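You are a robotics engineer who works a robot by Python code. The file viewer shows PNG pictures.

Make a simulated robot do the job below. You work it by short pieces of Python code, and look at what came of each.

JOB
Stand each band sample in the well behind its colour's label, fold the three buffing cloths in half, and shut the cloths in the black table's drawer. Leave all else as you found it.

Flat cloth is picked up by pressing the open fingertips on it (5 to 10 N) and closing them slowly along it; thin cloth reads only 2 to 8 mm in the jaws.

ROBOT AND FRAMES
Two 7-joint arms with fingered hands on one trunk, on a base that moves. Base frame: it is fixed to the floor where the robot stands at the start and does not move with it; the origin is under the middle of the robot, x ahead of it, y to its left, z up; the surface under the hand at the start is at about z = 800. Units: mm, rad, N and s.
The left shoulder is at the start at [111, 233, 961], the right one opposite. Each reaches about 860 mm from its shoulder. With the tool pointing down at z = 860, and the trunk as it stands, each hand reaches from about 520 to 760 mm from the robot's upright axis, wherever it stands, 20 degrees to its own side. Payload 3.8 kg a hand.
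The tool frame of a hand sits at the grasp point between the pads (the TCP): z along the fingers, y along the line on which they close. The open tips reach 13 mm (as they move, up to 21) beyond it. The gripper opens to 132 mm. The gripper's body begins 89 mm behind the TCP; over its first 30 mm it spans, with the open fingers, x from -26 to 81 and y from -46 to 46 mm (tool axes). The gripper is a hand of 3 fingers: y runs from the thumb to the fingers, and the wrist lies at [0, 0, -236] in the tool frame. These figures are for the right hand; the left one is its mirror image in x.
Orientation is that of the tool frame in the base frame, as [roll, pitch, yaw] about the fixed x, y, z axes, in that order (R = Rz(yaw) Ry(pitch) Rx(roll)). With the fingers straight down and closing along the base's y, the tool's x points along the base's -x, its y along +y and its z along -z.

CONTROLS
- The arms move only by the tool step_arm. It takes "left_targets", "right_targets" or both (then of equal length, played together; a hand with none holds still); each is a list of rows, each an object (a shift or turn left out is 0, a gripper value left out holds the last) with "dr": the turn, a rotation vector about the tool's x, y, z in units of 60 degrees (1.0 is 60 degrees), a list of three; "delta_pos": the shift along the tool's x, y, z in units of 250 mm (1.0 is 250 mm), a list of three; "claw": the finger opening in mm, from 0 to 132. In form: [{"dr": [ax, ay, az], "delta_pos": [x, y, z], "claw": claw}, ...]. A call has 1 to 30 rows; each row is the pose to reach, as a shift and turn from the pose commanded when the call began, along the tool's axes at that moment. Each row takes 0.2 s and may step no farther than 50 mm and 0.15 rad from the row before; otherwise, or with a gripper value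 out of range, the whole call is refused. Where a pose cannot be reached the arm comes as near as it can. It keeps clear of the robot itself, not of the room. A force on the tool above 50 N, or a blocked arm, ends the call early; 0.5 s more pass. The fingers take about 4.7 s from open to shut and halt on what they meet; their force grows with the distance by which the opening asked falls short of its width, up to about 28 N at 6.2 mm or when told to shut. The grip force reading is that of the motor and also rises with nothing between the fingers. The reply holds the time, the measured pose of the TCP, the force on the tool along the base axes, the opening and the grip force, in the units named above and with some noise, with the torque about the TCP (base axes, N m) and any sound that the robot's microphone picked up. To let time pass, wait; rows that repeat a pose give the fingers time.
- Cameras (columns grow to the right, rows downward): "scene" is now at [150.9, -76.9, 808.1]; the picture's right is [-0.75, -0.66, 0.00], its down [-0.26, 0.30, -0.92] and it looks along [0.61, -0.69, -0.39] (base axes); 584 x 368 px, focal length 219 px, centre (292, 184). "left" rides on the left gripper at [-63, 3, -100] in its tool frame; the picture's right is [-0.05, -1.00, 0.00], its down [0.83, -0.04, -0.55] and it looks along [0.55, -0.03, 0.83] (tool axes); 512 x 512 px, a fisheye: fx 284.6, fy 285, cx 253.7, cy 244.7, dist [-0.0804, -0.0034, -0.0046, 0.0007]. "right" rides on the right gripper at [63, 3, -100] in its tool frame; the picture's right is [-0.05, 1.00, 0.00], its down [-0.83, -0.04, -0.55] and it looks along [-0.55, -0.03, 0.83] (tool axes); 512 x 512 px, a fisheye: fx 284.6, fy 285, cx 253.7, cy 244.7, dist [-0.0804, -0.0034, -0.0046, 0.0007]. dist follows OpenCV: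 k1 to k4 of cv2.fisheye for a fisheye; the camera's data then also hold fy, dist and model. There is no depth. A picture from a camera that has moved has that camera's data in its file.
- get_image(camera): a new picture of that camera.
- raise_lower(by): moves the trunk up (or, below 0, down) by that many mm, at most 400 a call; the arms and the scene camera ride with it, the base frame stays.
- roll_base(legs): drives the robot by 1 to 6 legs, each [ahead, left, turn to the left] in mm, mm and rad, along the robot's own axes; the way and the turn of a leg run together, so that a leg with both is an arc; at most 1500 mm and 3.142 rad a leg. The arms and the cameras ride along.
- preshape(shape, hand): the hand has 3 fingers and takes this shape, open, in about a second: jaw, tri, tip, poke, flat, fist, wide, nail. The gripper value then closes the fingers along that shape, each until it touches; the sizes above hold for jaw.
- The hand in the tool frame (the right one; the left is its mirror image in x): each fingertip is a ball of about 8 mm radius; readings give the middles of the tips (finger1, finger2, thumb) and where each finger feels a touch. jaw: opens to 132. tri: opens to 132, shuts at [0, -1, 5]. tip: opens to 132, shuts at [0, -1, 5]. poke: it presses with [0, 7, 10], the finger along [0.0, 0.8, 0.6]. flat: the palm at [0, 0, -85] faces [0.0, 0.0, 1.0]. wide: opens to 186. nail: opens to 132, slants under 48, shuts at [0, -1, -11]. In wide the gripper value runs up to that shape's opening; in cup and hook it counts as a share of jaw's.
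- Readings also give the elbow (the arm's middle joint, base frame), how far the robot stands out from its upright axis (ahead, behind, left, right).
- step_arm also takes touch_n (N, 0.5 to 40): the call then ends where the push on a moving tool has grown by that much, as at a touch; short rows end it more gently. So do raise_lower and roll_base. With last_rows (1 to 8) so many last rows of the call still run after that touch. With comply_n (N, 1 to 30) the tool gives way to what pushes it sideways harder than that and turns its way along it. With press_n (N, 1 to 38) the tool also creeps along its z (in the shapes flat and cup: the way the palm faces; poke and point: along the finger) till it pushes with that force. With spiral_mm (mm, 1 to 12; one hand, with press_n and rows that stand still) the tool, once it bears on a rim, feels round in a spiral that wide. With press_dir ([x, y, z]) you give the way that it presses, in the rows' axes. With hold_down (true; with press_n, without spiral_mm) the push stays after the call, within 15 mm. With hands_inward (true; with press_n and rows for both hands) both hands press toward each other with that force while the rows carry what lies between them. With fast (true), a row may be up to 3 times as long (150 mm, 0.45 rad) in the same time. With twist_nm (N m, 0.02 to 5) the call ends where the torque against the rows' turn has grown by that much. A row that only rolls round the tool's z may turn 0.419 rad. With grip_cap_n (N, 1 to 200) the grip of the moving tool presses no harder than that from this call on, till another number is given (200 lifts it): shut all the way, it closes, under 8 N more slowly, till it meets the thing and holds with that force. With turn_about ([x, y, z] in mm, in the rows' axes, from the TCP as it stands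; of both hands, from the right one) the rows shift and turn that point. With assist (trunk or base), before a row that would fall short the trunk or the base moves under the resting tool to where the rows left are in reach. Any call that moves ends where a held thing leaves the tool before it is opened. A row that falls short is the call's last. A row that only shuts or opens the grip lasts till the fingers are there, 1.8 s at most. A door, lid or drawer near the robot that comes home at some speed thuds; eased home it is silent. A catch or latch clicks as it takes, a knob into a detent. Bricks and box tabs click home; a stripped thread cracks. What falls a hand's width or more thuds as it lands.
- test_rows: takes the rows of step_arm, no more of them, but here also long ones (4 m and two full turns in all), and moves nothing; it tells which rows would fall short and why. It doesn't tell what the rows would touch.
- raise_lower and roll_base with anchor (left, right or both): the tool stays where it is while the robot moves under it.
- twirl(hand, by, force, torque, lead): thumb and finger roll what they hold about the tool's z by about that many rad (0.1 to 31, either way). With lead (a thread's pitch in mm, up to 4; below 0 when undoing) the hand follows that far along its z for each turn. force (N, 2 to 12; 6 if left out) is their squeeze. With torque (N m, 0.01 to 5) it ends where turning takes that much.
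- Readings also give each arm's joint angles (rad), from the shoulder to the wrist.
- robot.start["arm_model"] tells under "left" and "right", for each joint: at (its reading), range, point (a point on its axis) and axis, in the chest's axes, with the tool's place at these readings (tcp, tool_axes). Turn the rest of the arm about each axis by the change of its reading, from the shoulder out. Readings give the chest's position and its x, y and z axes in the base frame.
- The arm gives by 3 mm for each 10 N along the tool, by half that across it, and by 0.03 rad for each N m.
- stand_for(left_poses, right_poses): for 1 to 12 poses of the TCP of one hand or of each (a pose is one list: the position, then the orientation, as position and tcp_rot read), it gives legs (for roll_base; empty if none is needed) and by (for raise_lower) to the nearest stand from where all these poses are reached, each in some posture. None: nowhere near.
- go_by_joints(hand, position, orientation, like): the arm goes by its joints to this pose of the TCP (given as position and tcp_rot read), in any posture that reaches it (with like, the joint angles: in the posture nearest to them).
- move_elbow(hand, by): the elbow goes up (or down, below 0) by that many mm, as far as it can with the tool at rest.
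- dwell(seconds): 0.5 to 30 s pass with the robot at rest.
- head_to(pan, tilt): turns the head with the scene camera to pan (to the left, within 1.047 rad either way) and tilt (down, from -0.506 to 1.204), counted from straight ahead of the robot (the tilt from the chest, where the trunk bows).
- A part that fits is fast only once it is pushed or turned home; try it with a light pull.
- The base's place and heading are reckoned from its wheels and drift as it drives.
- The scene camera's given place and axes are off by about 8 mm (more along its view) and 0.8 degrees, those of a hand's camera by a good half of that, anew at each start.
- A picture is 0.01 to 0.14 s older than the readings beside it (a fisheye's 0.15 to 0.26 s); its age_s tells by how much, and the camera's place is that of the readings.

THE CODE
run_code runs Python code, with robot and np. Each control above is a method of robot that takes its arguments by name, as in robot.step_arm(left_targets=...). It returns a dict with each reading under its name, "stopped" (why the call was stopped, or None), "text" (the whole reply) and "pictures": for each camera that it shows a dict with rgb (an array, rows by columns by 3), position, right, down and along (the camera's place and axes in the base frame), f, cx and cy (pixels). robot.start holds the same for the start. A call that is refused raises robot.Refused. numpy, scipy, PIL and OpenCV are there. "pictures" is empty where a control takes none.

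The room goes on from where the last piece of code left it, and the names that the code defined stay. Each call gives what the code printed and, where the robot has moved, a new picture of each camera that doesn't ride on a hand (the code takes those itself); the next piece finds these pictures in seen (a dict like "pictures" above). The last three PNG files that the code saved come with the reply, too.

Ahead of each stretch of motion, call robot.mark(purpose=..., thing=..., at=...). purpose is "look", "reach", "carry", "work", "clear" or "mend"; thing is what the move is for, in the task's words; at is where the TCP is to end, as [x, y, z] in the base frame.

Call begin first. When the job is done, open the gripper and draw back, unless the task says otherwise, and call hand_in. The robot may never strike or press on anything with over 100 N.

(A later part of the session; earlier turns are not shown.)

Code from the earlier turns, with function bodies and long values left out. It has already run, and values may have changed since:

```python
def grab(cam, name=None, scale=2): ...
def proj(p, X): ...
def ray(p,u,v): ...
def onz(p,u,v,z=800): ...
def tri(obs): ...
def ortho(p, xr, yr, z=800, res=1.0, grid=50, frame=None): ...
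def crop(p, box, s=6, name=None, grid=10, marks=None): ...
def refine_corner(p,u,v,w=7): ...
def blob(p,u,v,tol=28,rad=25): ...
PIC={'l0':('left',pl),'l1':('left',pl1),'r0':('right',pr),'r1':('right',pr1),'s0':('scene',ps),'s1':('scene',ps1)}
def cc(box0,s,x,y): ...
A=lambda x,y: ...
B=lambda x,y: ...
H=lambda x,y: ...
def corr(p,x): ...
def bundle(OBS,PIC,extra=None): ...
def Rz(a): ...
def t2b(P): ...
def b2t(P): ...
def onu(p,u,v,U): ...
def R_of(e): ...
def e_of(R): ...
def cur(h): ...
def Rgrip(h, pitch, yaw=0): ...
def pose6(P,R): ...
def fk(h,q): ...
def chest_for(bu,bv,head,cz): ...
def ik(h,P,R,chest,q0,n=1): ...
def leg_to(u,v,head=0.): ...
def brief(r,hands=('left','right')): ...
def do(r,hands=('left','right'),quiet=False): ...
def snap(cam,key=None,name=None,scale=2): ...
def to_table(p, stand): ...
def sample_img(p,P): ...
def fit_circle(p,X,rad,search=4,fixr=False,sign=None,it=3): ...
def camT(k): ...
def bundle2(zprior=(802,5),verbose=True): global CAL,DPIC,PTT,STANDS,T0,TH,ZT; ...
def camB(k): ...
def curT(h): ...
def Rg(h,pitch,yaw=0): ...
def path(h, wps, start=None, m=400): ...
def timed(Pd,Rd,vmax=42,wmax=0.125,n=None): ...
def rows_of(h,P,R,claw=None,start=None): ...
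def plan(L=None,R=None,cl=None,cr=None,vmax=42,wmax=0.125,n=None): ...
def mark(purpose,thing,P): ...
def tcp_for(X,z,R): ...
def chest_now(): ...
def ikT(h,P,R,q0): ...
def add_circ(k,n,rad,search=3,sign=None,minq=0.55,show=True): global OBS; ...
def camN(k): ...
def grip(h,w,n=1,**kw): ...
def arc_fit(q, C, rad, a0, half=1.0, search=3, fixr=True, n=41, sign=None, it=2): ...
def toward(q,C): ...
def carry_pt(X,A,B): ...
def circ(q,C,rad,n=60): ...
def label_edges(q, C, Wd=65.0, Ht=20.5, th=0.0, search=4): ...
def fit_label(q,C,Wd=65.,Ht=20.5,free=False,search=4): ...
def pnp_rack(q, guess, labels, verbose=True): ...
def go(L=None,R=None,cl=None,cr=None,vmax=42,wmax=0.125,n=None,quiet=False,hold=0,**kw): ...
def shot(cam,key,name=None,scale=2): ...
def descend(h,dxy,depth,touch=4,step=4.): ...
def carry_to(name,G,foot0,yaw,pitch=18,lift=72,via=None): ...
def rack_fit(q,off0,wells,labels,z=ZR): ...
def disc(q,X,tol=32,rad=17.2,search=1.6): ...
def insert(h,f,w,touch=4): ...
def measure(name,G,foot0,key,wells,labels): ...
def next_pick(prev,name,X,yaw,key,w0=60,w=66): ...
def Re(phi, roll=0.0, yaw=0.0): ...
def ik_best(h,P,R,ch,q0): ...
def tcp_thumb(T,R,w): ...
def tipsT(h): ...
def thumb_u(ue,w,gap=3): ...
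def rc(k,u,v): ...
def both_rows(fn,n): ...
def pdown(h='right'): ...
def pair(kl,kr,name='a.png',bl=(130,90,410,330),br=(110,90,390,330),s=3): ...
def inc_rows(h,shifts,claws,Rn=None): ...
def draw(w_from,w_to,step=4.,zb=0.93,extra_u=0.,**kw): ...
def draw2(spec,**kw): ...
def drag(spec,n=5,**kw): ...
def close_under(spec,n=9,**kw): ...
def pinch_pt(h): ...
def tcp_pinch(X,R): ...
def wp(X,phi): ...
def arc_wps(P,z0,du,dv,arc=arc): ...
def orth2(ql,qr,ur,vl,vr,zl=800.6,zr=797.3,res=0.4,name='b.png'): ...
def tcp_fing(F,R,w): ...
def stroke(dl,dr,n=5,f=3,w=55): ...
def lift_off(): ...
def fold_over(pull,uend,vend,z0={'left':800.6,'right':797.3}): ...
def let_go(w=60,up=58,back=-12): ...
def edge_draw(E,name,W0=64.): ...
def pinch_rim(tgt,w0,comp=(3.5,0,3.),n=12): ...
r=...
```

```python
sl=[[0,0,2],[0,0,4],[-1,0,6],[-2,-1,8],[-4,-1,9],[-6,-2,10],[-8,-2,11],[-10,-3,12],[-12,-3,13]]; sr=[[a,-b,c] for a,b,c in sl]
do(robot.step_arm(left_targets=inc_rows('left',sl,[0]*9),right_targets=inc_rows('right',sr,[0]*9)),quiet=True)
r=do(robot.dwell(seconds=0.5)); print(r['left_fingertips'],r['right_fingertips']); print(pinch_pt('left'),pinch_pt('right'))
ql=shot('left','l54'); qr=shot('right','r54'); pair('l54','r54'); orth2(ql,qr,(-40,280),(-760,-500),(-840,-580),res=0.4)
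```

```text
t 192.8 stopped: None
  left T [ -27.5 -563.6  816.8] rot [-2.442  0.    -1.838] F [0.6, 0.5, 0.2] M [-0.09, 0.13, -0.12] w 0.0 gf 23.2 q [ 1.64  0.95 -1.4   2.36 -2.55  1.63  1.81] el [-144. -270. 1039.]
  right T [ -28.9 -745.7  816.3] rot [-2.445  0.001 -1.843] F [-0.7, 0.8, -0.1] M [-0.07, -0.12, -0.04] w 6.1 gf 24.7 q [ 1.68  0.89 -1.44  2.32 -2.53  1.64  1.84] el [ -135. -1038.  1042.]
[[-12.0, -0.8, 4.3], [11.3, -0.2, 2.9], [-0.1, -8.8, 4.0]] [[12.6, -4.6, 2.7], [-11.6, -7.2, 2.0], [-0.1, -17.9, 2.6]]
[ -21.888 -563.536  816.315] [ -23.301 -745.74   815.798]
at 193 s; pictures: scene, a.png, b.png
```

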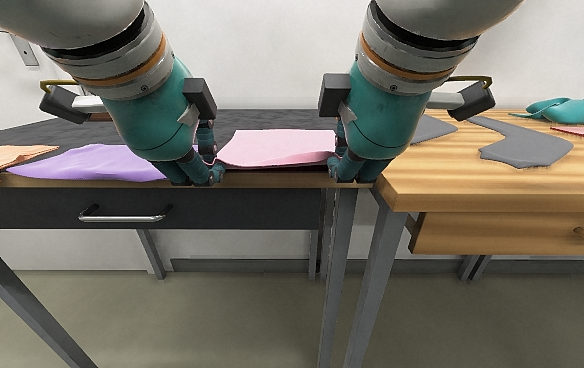

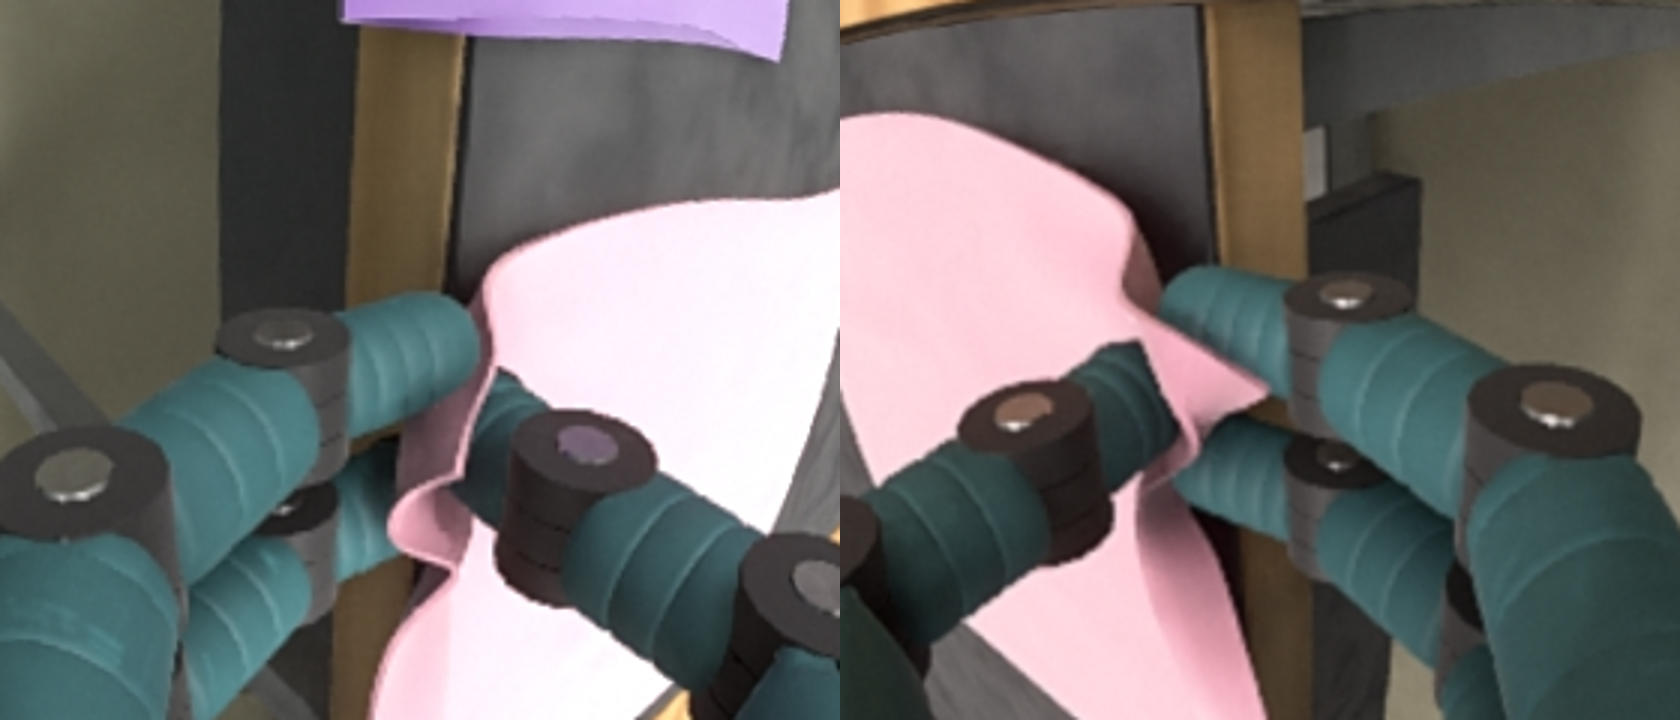

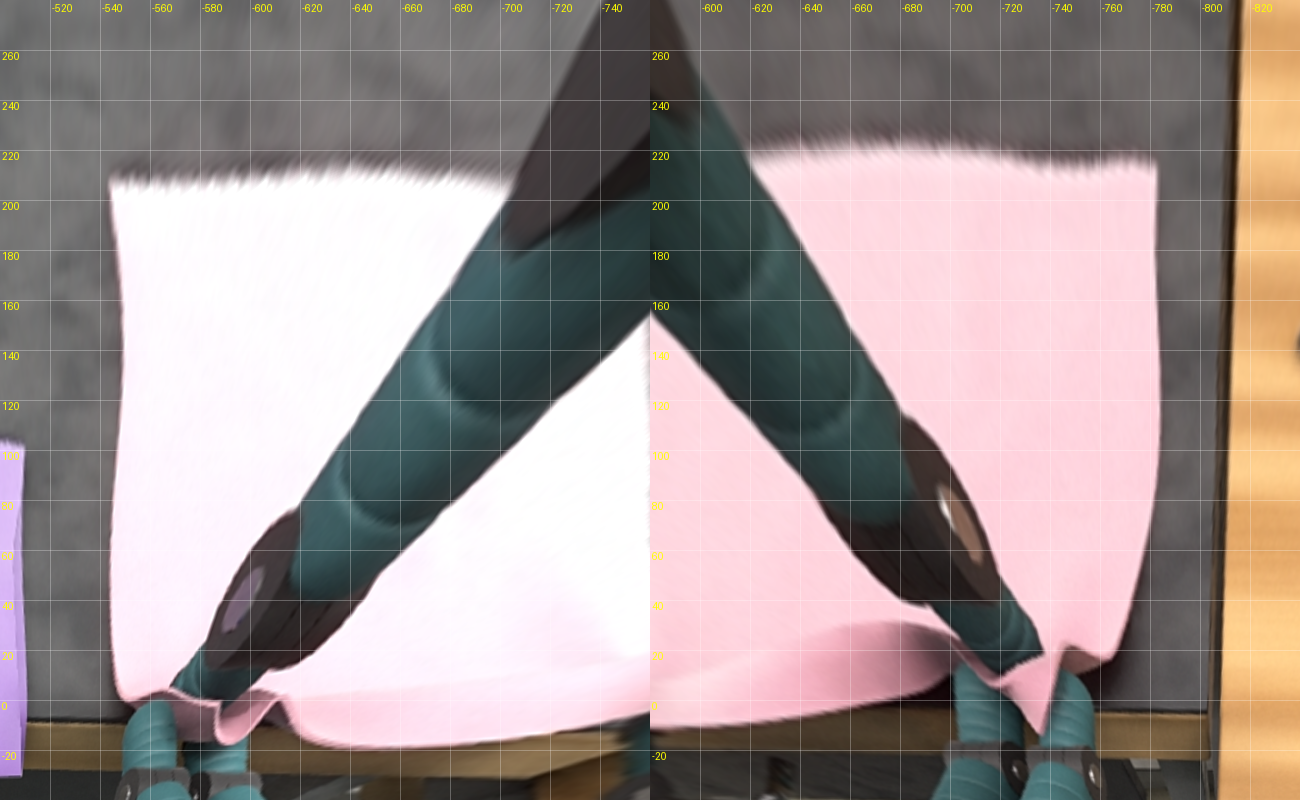

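```python
fold_over({'left':99,'right':95},{'left':58,'right':59},{'left':-569,'right':-751})
ql=shot('left','l55'); qr=shot('right','r55'); orth2(ql,qr,(-60,140),(-800,-500),(-830,-530))
crop(PIC['l55'][1],(80,60,440,400),3,'c.png',grid=0); crop(PIC['r55'][1],(70,60,430,400),3,'d.png',grid=0);
```

```text
24 every row is in reach
t 198.6 stopped: None
  left T [  54.8 -569.   831.7] rot [ 2.882  0.    -1.847] F [0.3, -0.6, 0.5] M [0.09, 0.01, -0.02] w 0.0 gf 28.2 q [ 1.82  0.68 -1.2   1.13 -1.48  1.74  0.86] el [-105. -366. 1063.]
  right T [  55.9 -750.4  828.3] rot [ 2.885 -0.001 -1.844] F [0.1, 0.1, -0.5] M [0.0, 0.03, 0.02] w 6.1 gf 28.2 q [ 1.82  0.64 -1.2   1.1  -1.49  1.74  0.86] el [-105. -952. 1061.]
[  57.59  -568.971  826.807] [  58.793 -750.418  823.416]
at 199 s; pictures: scene, b.png, c.png, d.png
```

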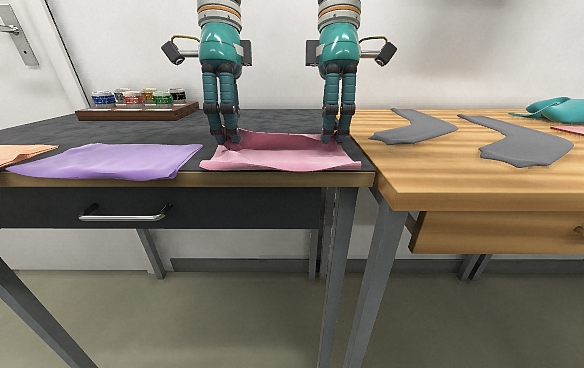

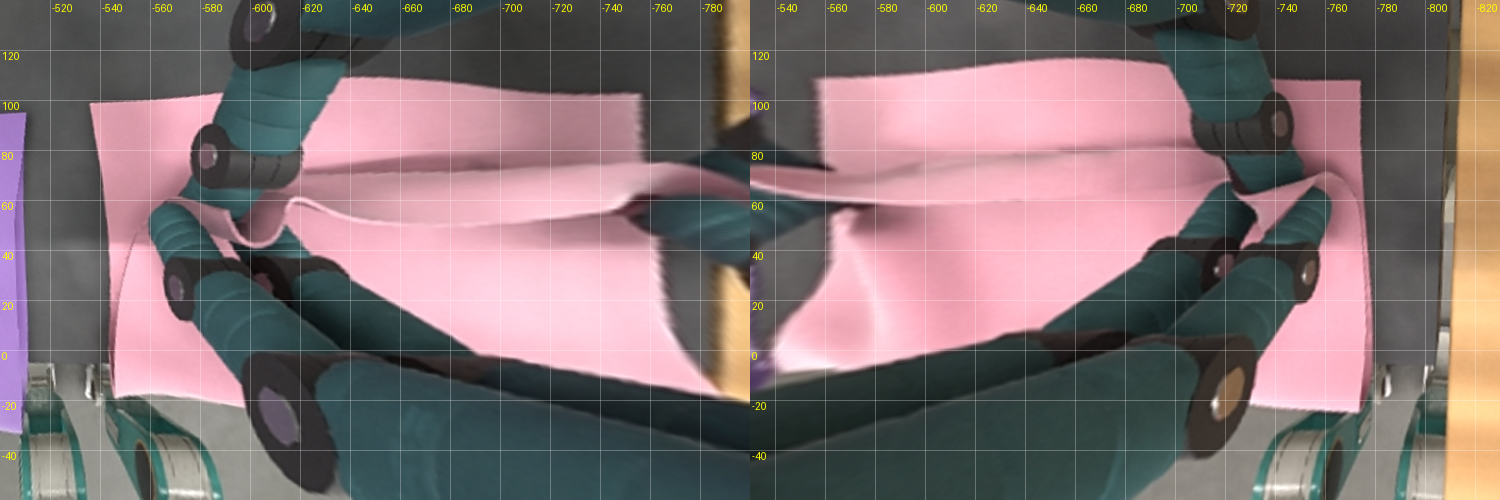

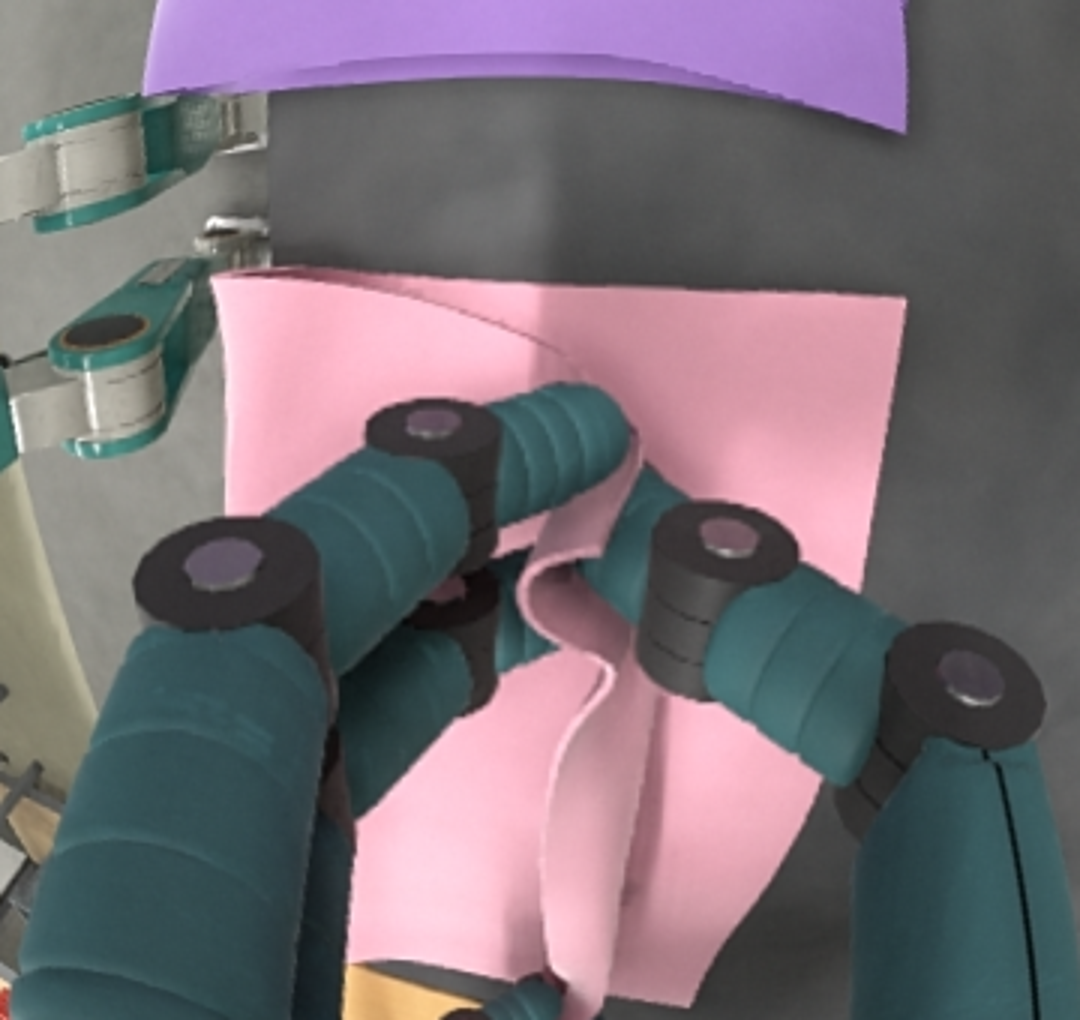

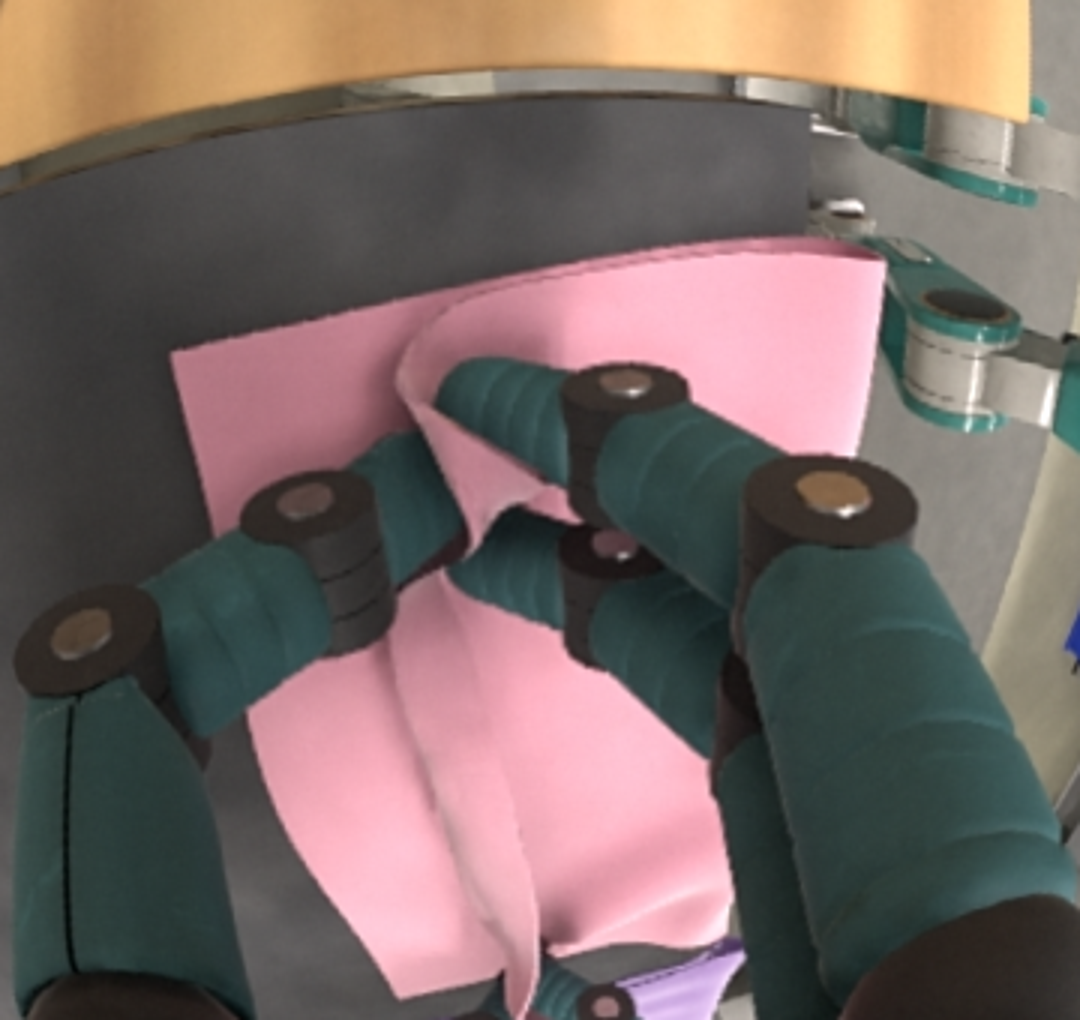

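```python
go(L=[wp([48,-562,826],-15)],R=[wp([61,-744,823],-15)],vmax=8,cl=0,cr=0,quiet=True)
mark("clear","pink buffing cloth",[70,-744,886])
n=10; ws=np.linspace(0,56,n+1)[1:]; zs=np.array([0,0,1,3,7,13,22,34,47,58]); us=np.array([2,5,9,14,20,26,30,30,24,14])
sh=[[u,0,z] for u,z in zip(us,zs)]
do(robot.step_arm(left_targets=inc_rows('left',sh,ws),right_targets=inc_rows('right',sh,ws)),quiet=True)
ql=shot('left','l56'); qr=shot('right','r56'); orth2(ql,qr,(-60,140),(-800,-500),(-830,-530))
crop(PIC['l56'][1],(40,60,440,400),3,'c.png',grid=0); crop(PIC['r56'][1],(70,60,470,400),3,'d.png',grid=0);
```

```text
at 202 s; pictures: scene, b.png, c.png, d.png
```

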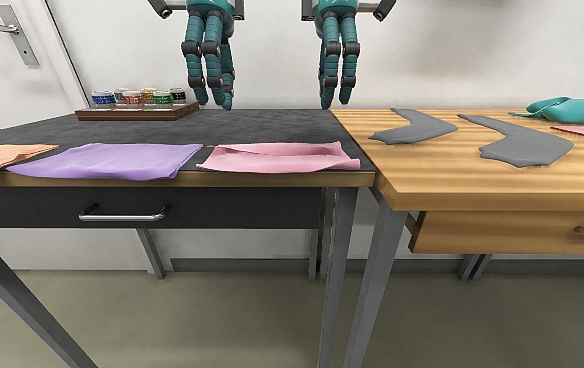

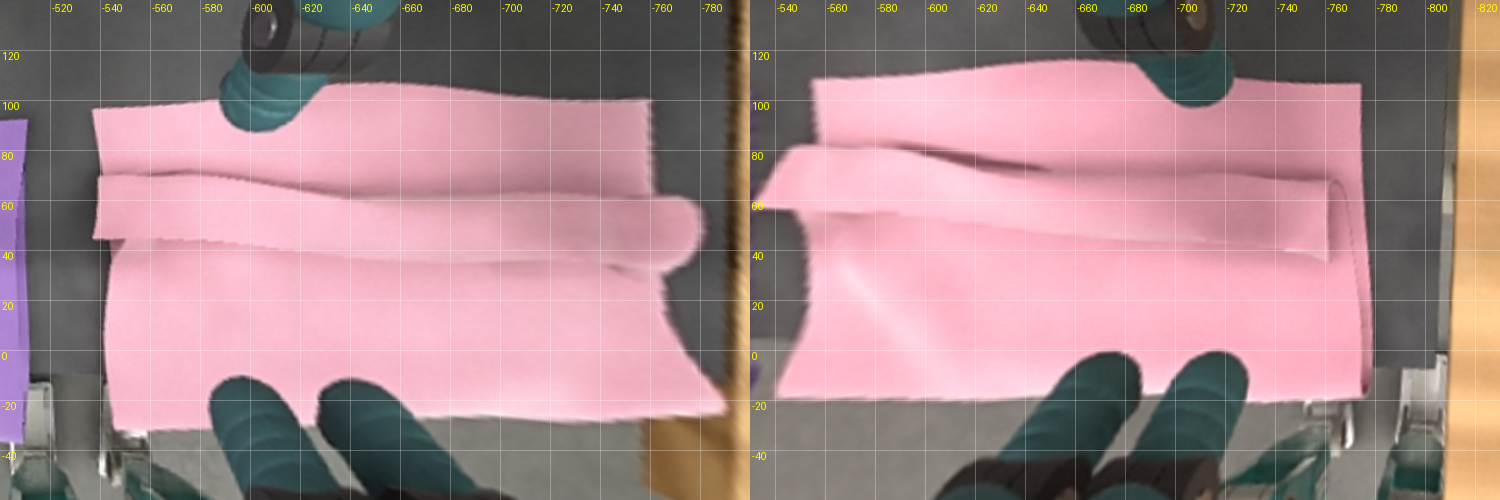

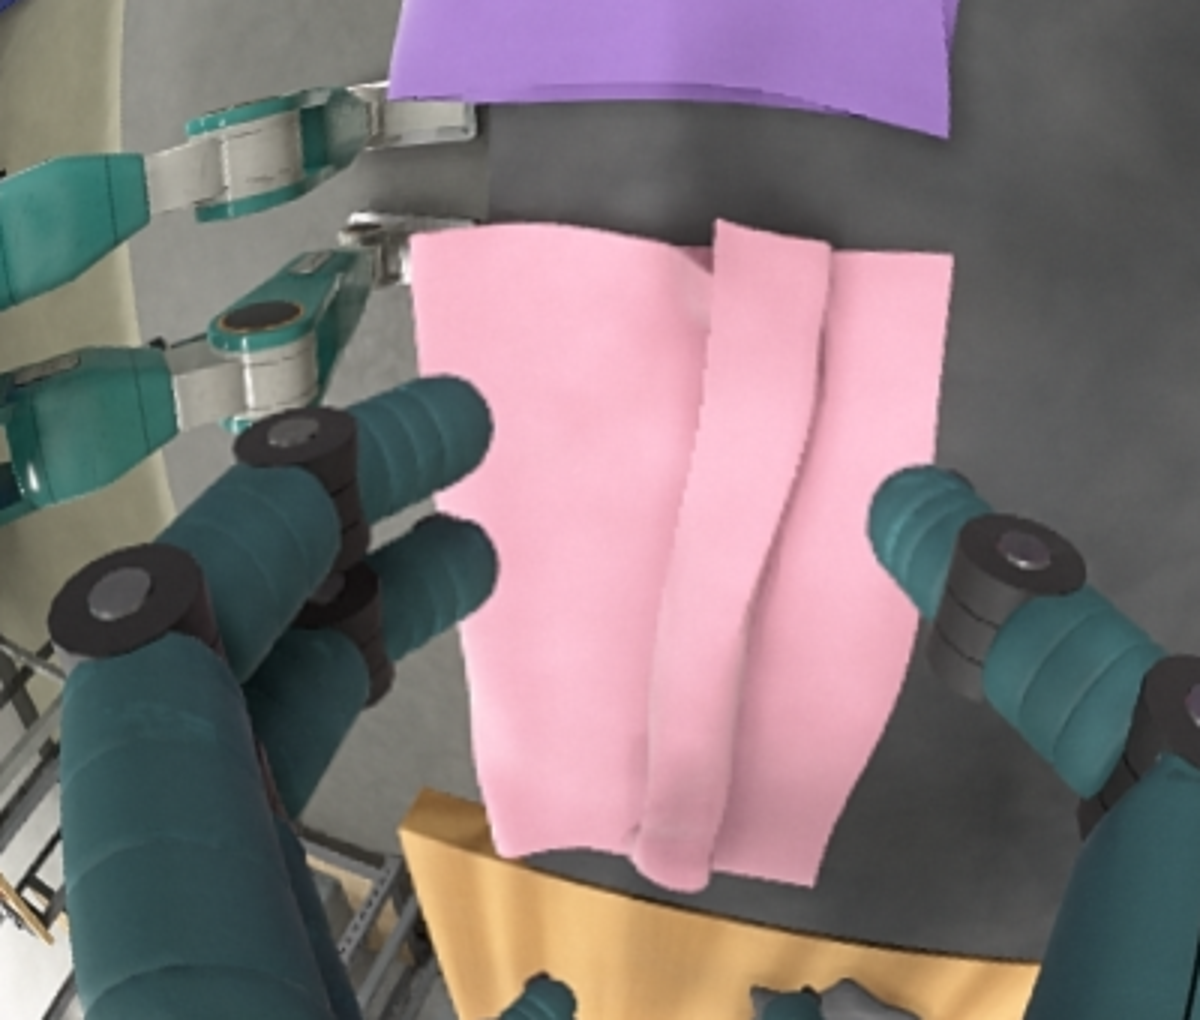

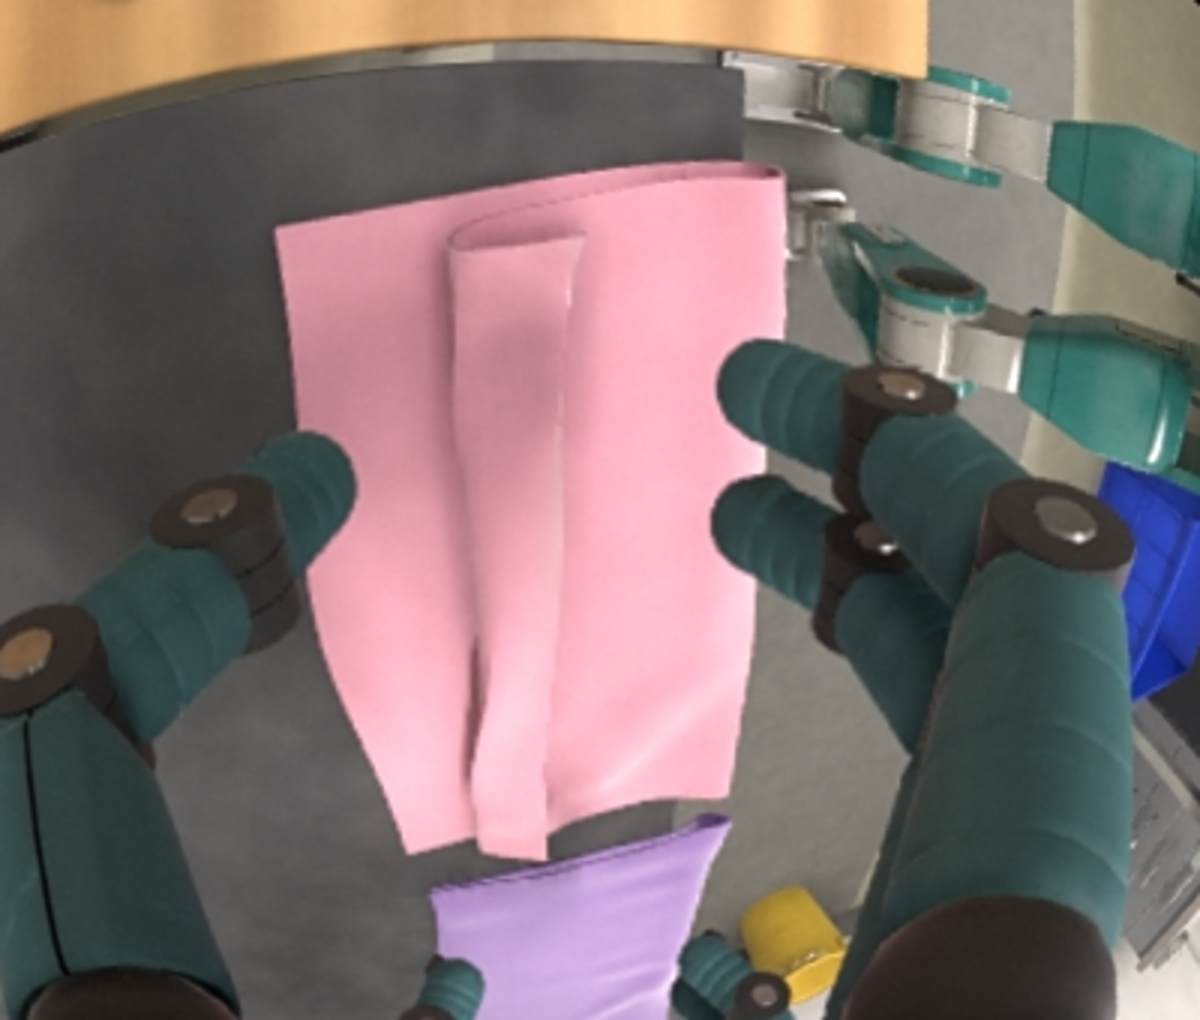

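```python
R15=Re(15); w=56
def fpath(v,z): return [(tcp_fing([20,v,z+28],R15,w),R15),(tcp_fing([20,v,z+3],R15,w),R15)]
mark("mend","pink buffing cloth",tcp_fing([105,-733,810.5],R15,w))
a=plan(L=fpath(-575,812.5),R=fpath(-733,810.3),cl=w,cr=w,vmax=28); t=robot.test_rows(**a)['text']; assert t.startswith('every'),t
do(robot.step_arm(**a),quiet=True)
ql=shot('left','l57'); qr=shot('right','r57')
go(L=[(tcp_fing([27,-575,812.7],R15,w),R15),(tcp_fing([70,-575,812.5],R15,w),R15)],R=[(tcp_fing([27,-733,810.5],R15,w),R15),(tcp_fing([70,-733,810.3],R15,w),R15)],cl=w,cr=w,vmax=8)
print(tipsT('left'),tipsT('right'))
ql=shot('left','l58'); qr=shot('right','r58'); orth2(ql,qr,(-60,140),(-800,-500),(-830,-530))
crop(PIC['l58'][1],(40,60,440,400),3,'c.png',grid=0); crop(PIC['r58'][1],(70,60,470,400),3,'d.png',grid=0);
```

```text
t 206.4 stopped: None
  left T [ 103.  -574.9  826.8] rot [-2.88   0.    -1.841] F [0.2, 0.4, 0.2] M [-0.06, 0.08, -0.04] w 55.4 gf 0.0 q [ 1.81  0.83 -1.27  1.54 -1.86  1.4   1.14] el [-116. -322. 1072.]
  right T [ 103.7 -732.7  825.4] rot [-2.876  0.002 -1.848] F [-0.5, 0.5, -0.1] M [-0.07, -0.08, -0.01] w 54.7 gf 0.1 q [ 1.8   0.75 -1.25  1.5  -1.89  1.43  1.15] el [-113. -988. 1064.]
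  >> left joints allow a turn about the tool's z of: [4.189, -1.92]
  >> right joints allow a turn about the tool's z of: [1.92, -4.189]
[[  69.844 -563.769  812.229]
 [  69.247 -587.07   812.679]
 [ 139.553 -574.345  832.646]] [[  69.944 -743.812  811.121]
 [  72.558 -720.224  810.395]
 [ 140.229 -733.519  831.076]]
at 206 s; pictures: scene, b.png, c.png, d.png
```

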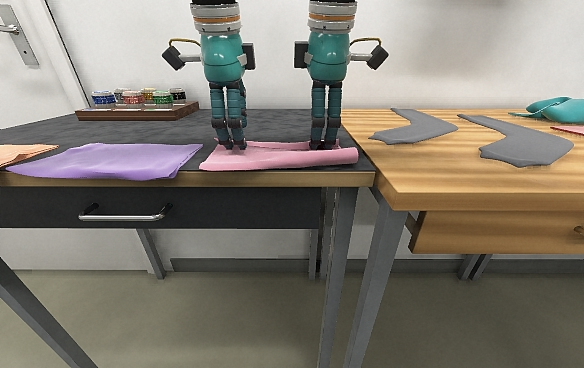

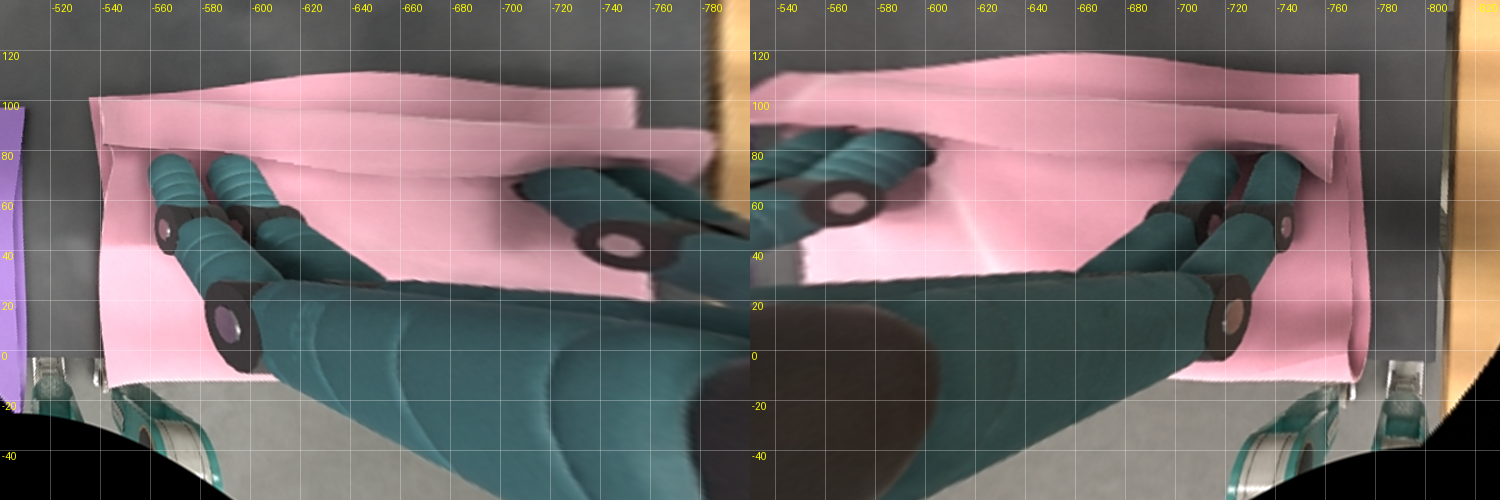

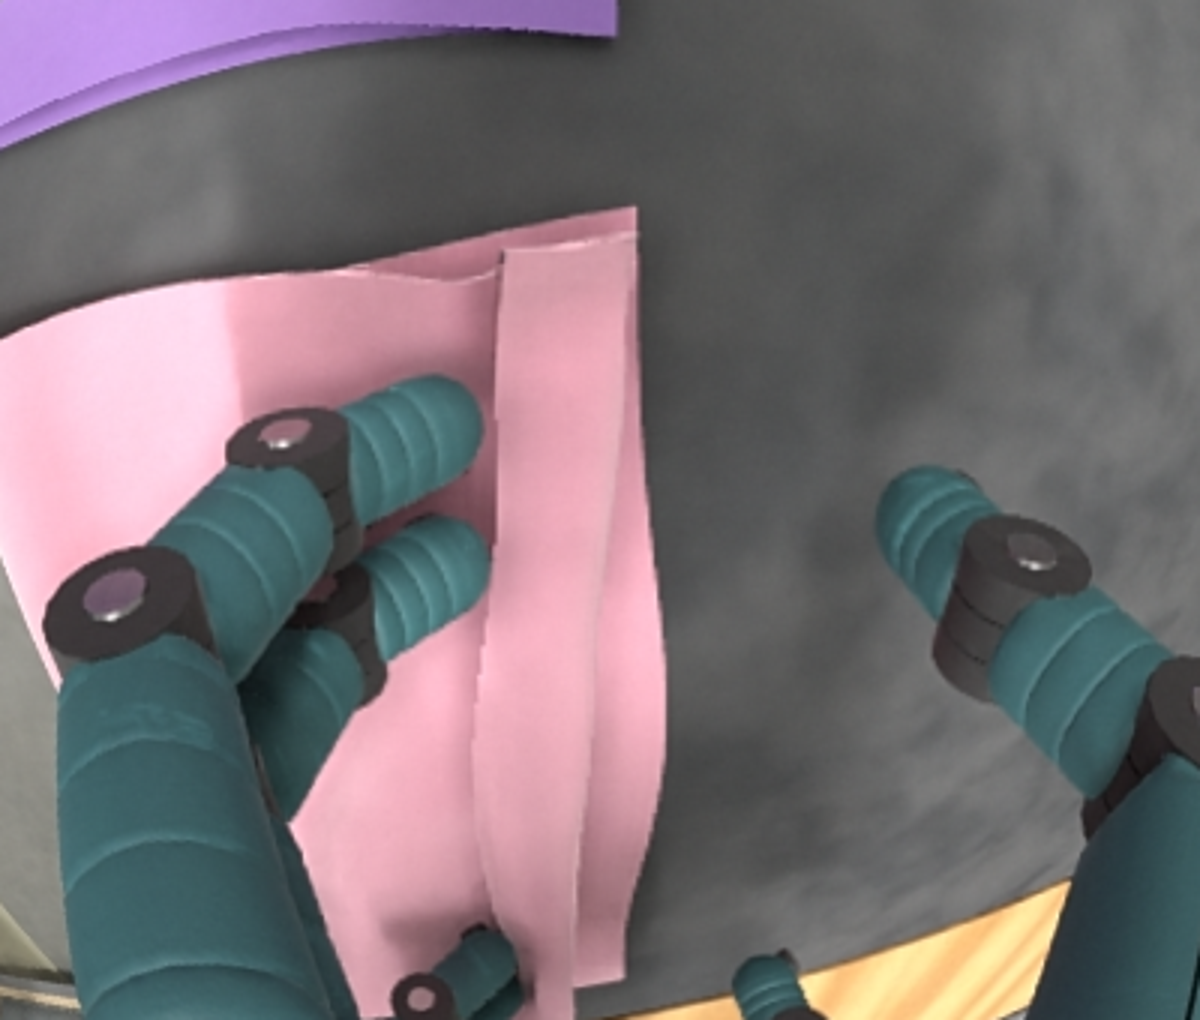

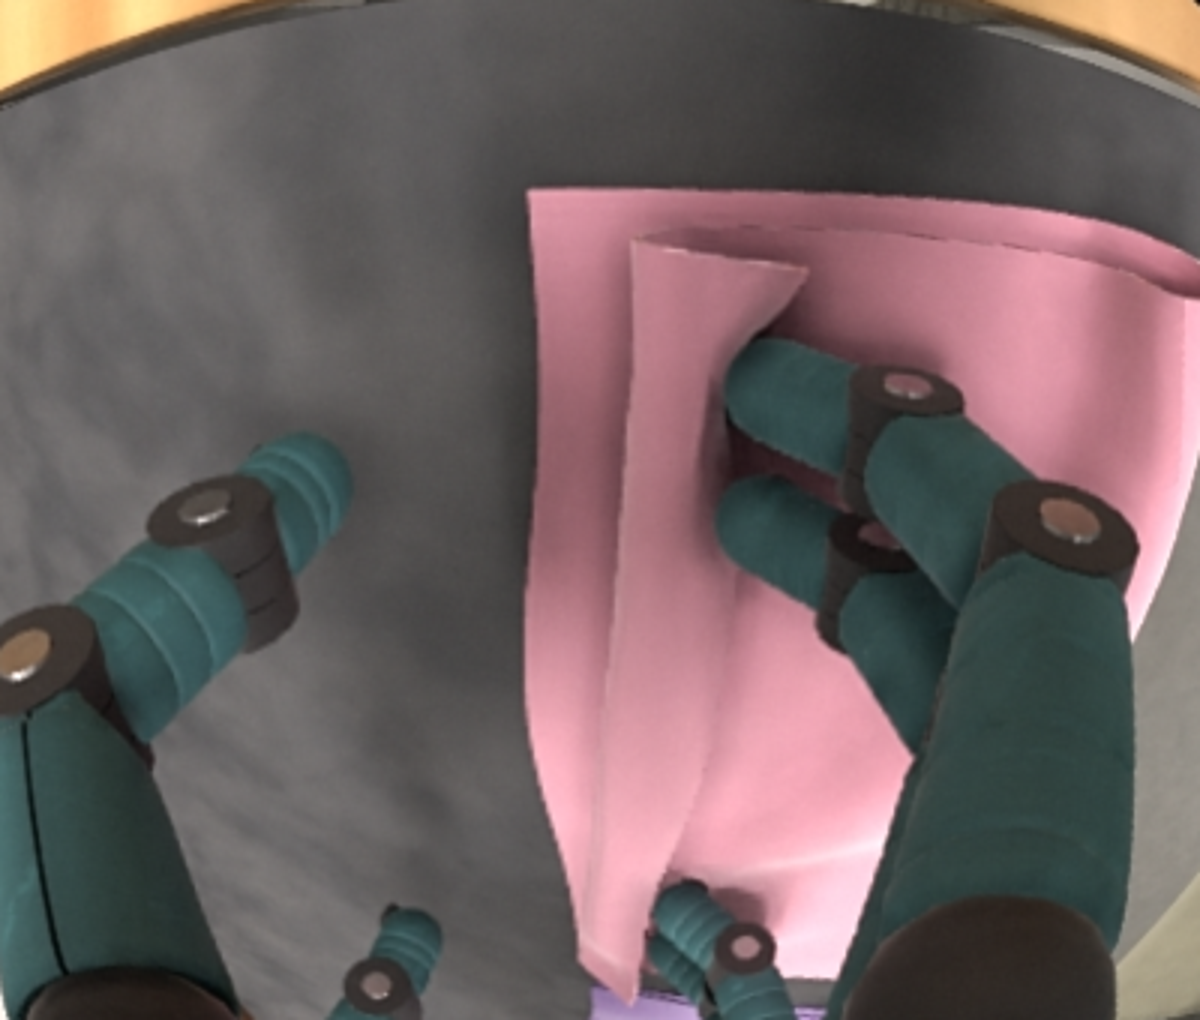

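```python
R0_=Re(1)
FL=tipsT('left')[:2].mean(0); FR=tipsT('right')[:2].mean(0)
w0=9; TLp=np.array([86,-570,819.5]); TRp=np.array([83,-741,817.5])
PL,_=curT('left'); PR,_=curT('right')
mark("mend","pink buffing cloth",tcp_thumb(TRp-[0,0,6],R0_,w0))
a=plan(L=[(PL+[-4,0,10],R15),(tcp_thumb(TLp+[-4,0,12],R0_,w0),R0_),(tcp_thumb(TLp,R0_,w0),R0_)],R=[(PR+[-4,0,10],R15),(tcp_thumb(TRp+[-4,0,12],R0_,w0),R0_),(tcp_thumb(TRp,R0_,w0),R0_)],cl=w0,cr=w0,n=12)
do(robot.step_arm(**a),quiet=True); do(robot.dwell(seconds=0.5)); print(tipsT('left'),tipsT('right'))
ql=shot('left','l59'); qr=shot('right','r59'); orth2(ql,qr,(-40,140),(-660,-500),(-810,-650),zl=805,zr=802,res=0.25)
crop(PIC['l59'][1],(150,100,400,330),4,'c.png',grid=0); crop(PIC['r59'][1],(110,100,360,330),4,'d.png',grid=0);
```

```text
t 209.6 stopped: None
  left T [  73.2 -569.9  823. ] rot [-3.128 -0.003 -1.843] F [0.4, -0.2, 0.2] M [0.02, 0.08, -0.02] w 8.6 gf 0.0 q [ 1.81  0.79 -1.24  1.41 -1.64  1.54  1.01] el [-112. -332. 1069.]
  right T [  69.4 -741.6  821.3] rot [-3.122  0.004 -1.845] F [-0.1, 0.3, -0.1] M [-0.05, -0.02, 0.01] w 8.6 gf 0.1 q [ 1.79  0.74 -1.21  1.4  -1.68  1.56  1.04] el [-112. -984. 1061.]
[[  61.667 -557.755  817.606]
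 [  62.157 -581.554  817.984]
 [  86.345 -569.255  819.176]] [[  56.745 -753.928  815.403]
 [  57.68  -729.135  816.519]
 [  82.435 -741.194  817.657]]
at 210 s; pictures: scene, b.png, c.png, d.png
```

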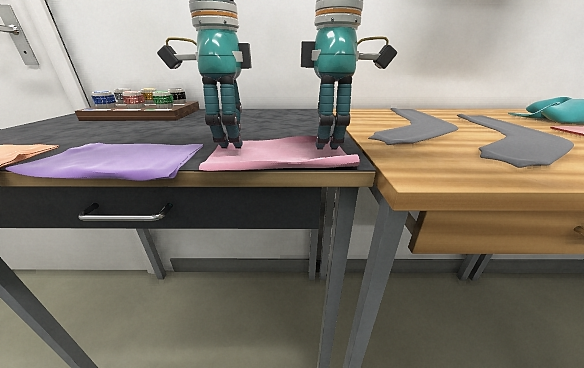

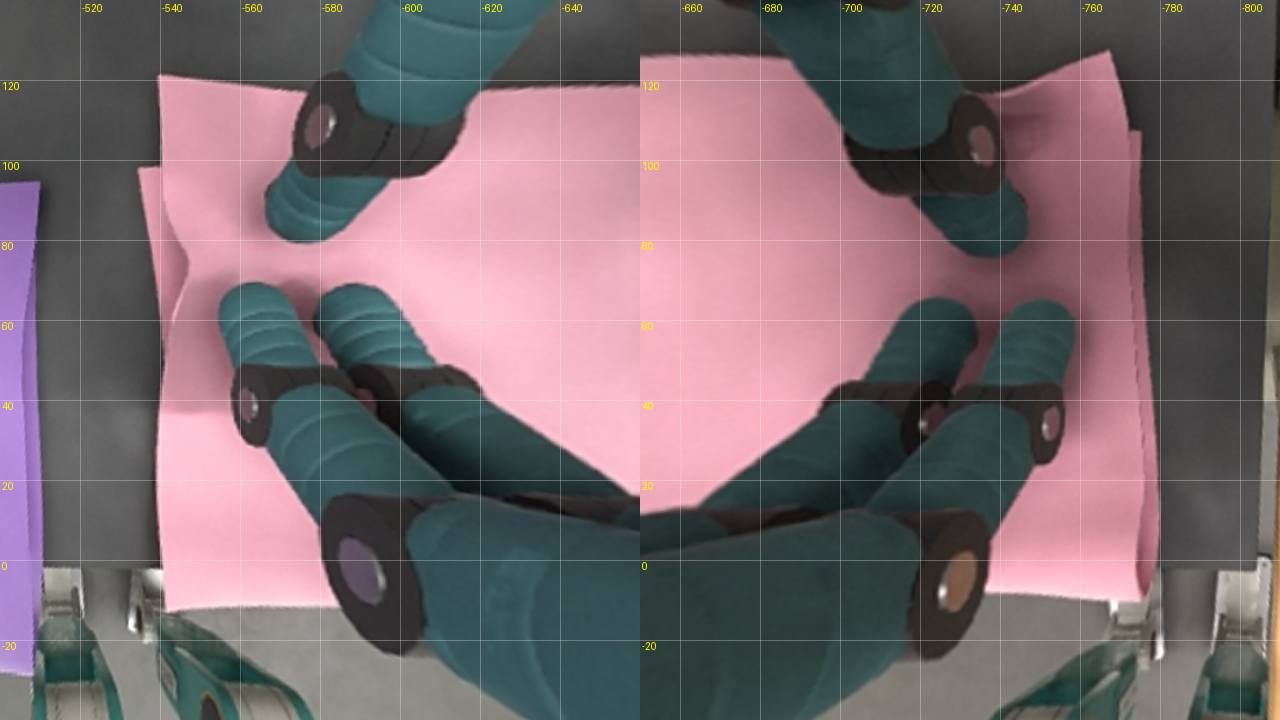

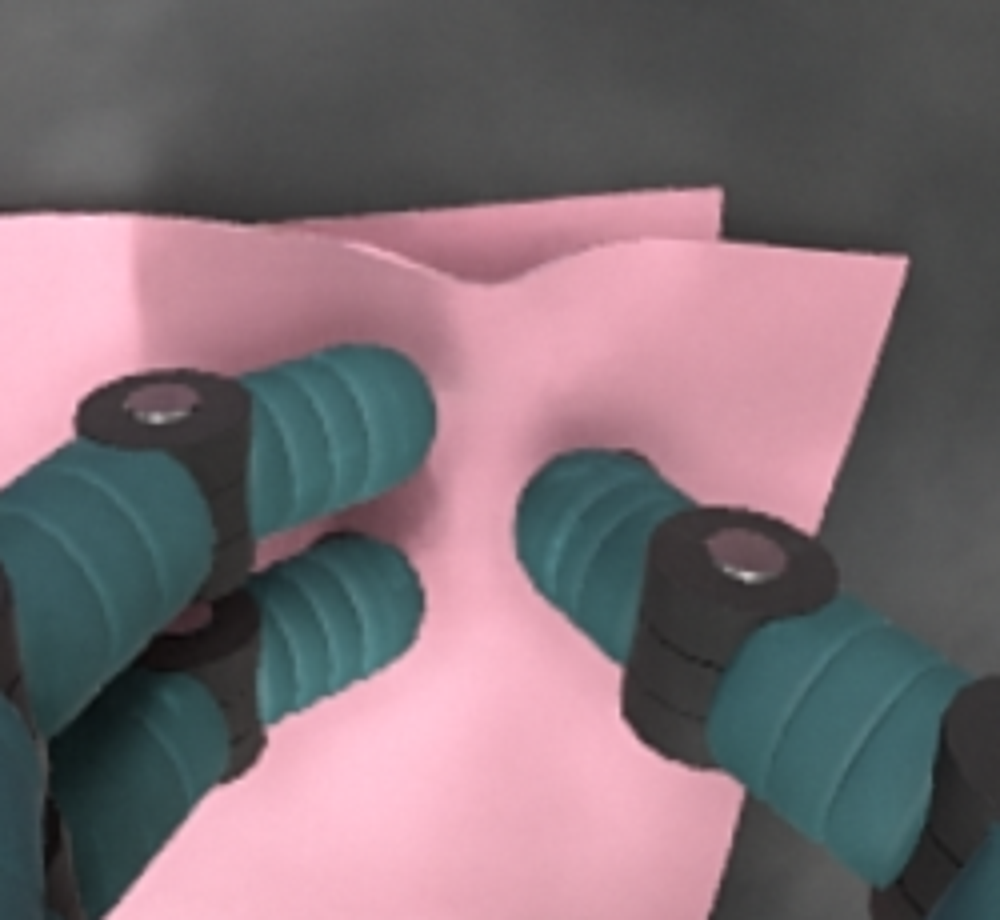

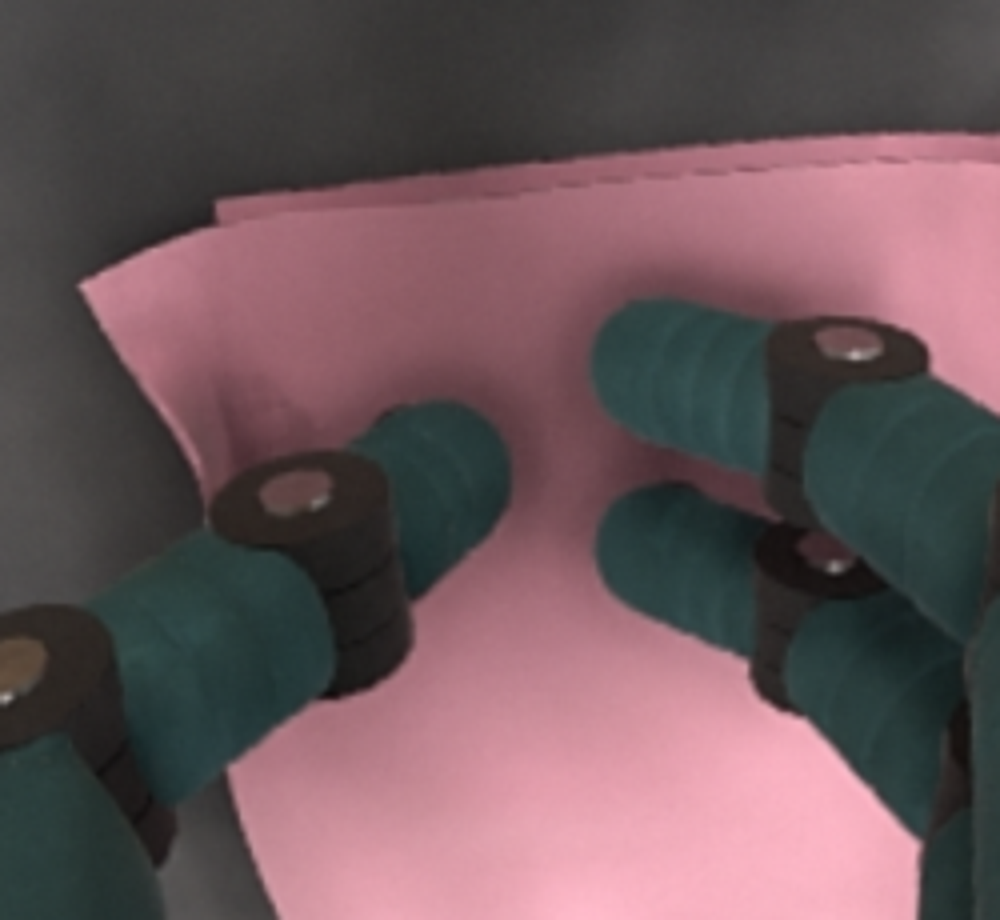

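```python
a={}
for h,d in (('left',25),('right',22)):
    n=6; sh=[[0,0,-3],[0,0,-6],[0,0,-6.5],[0,0,-6.5]]+[[-d*(i+1)/n,0,-6.5] for i in range(n)]; a[h+'_targets']=inc_rows(h,sh,[9]*len(sh))
do(robot.step_arm(**a,press_n=3,press_dir=pdown())); print(tipsT('left'),tipsT('right'))
ql=shot('left','l60'); qr=shot('right','r60'); orth2(ql,qr,(-50,140),(-800,-500),(-830,-530),zl=802,zr=799)
crop(PIC['l60'][1],(80,60,440,400),3,'c.png',grid=0); crop(PIC['r60'][1],(70,60,430,400),3,'d.png',grid=0);
```

```text
t 212.1 stopped: None
  left T [  48.9 -570.4  817. ] rot [-3.126 -0.002 -1.845] F [1.8, -0.7, 3.2] M [0.08, 0.09, -0.04] w 9.0 gf 0.1 q [ 1.78  0.83 -1.24  1.53 -1.66  1.53  1.1 ] el [-117. -319. 1066.]
  right T [  48.5 -741.5  813.5] rot [-3.121  0.004 -1.845] F [0.0, 0.1, 2.2] M [-0.06, 0.06, 0.01] w 10.1 gf 10.4 q [ 1.77  0.77 -1.21  1.5  -1.7   1.55  1.11] el [-116. -996. 1056.]
  >> left joints allow a turn about the tool's z of: [4.014, -1.92]
  >> right joints allow a turn about the tool's z of: [1.92, -4.014]
[[  37.72  -558.363  812.   ]
 [  37.869 -581.964  811.951]
 [  62.872 -570.816  813.518]] [[  37.437 -753.945  808.622]
 [  36.793 -729.044  808.708]
 [  61.212 -741.609  811.462]]
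at 212 s; pictures: scene, b.png, c.png, d.png
```

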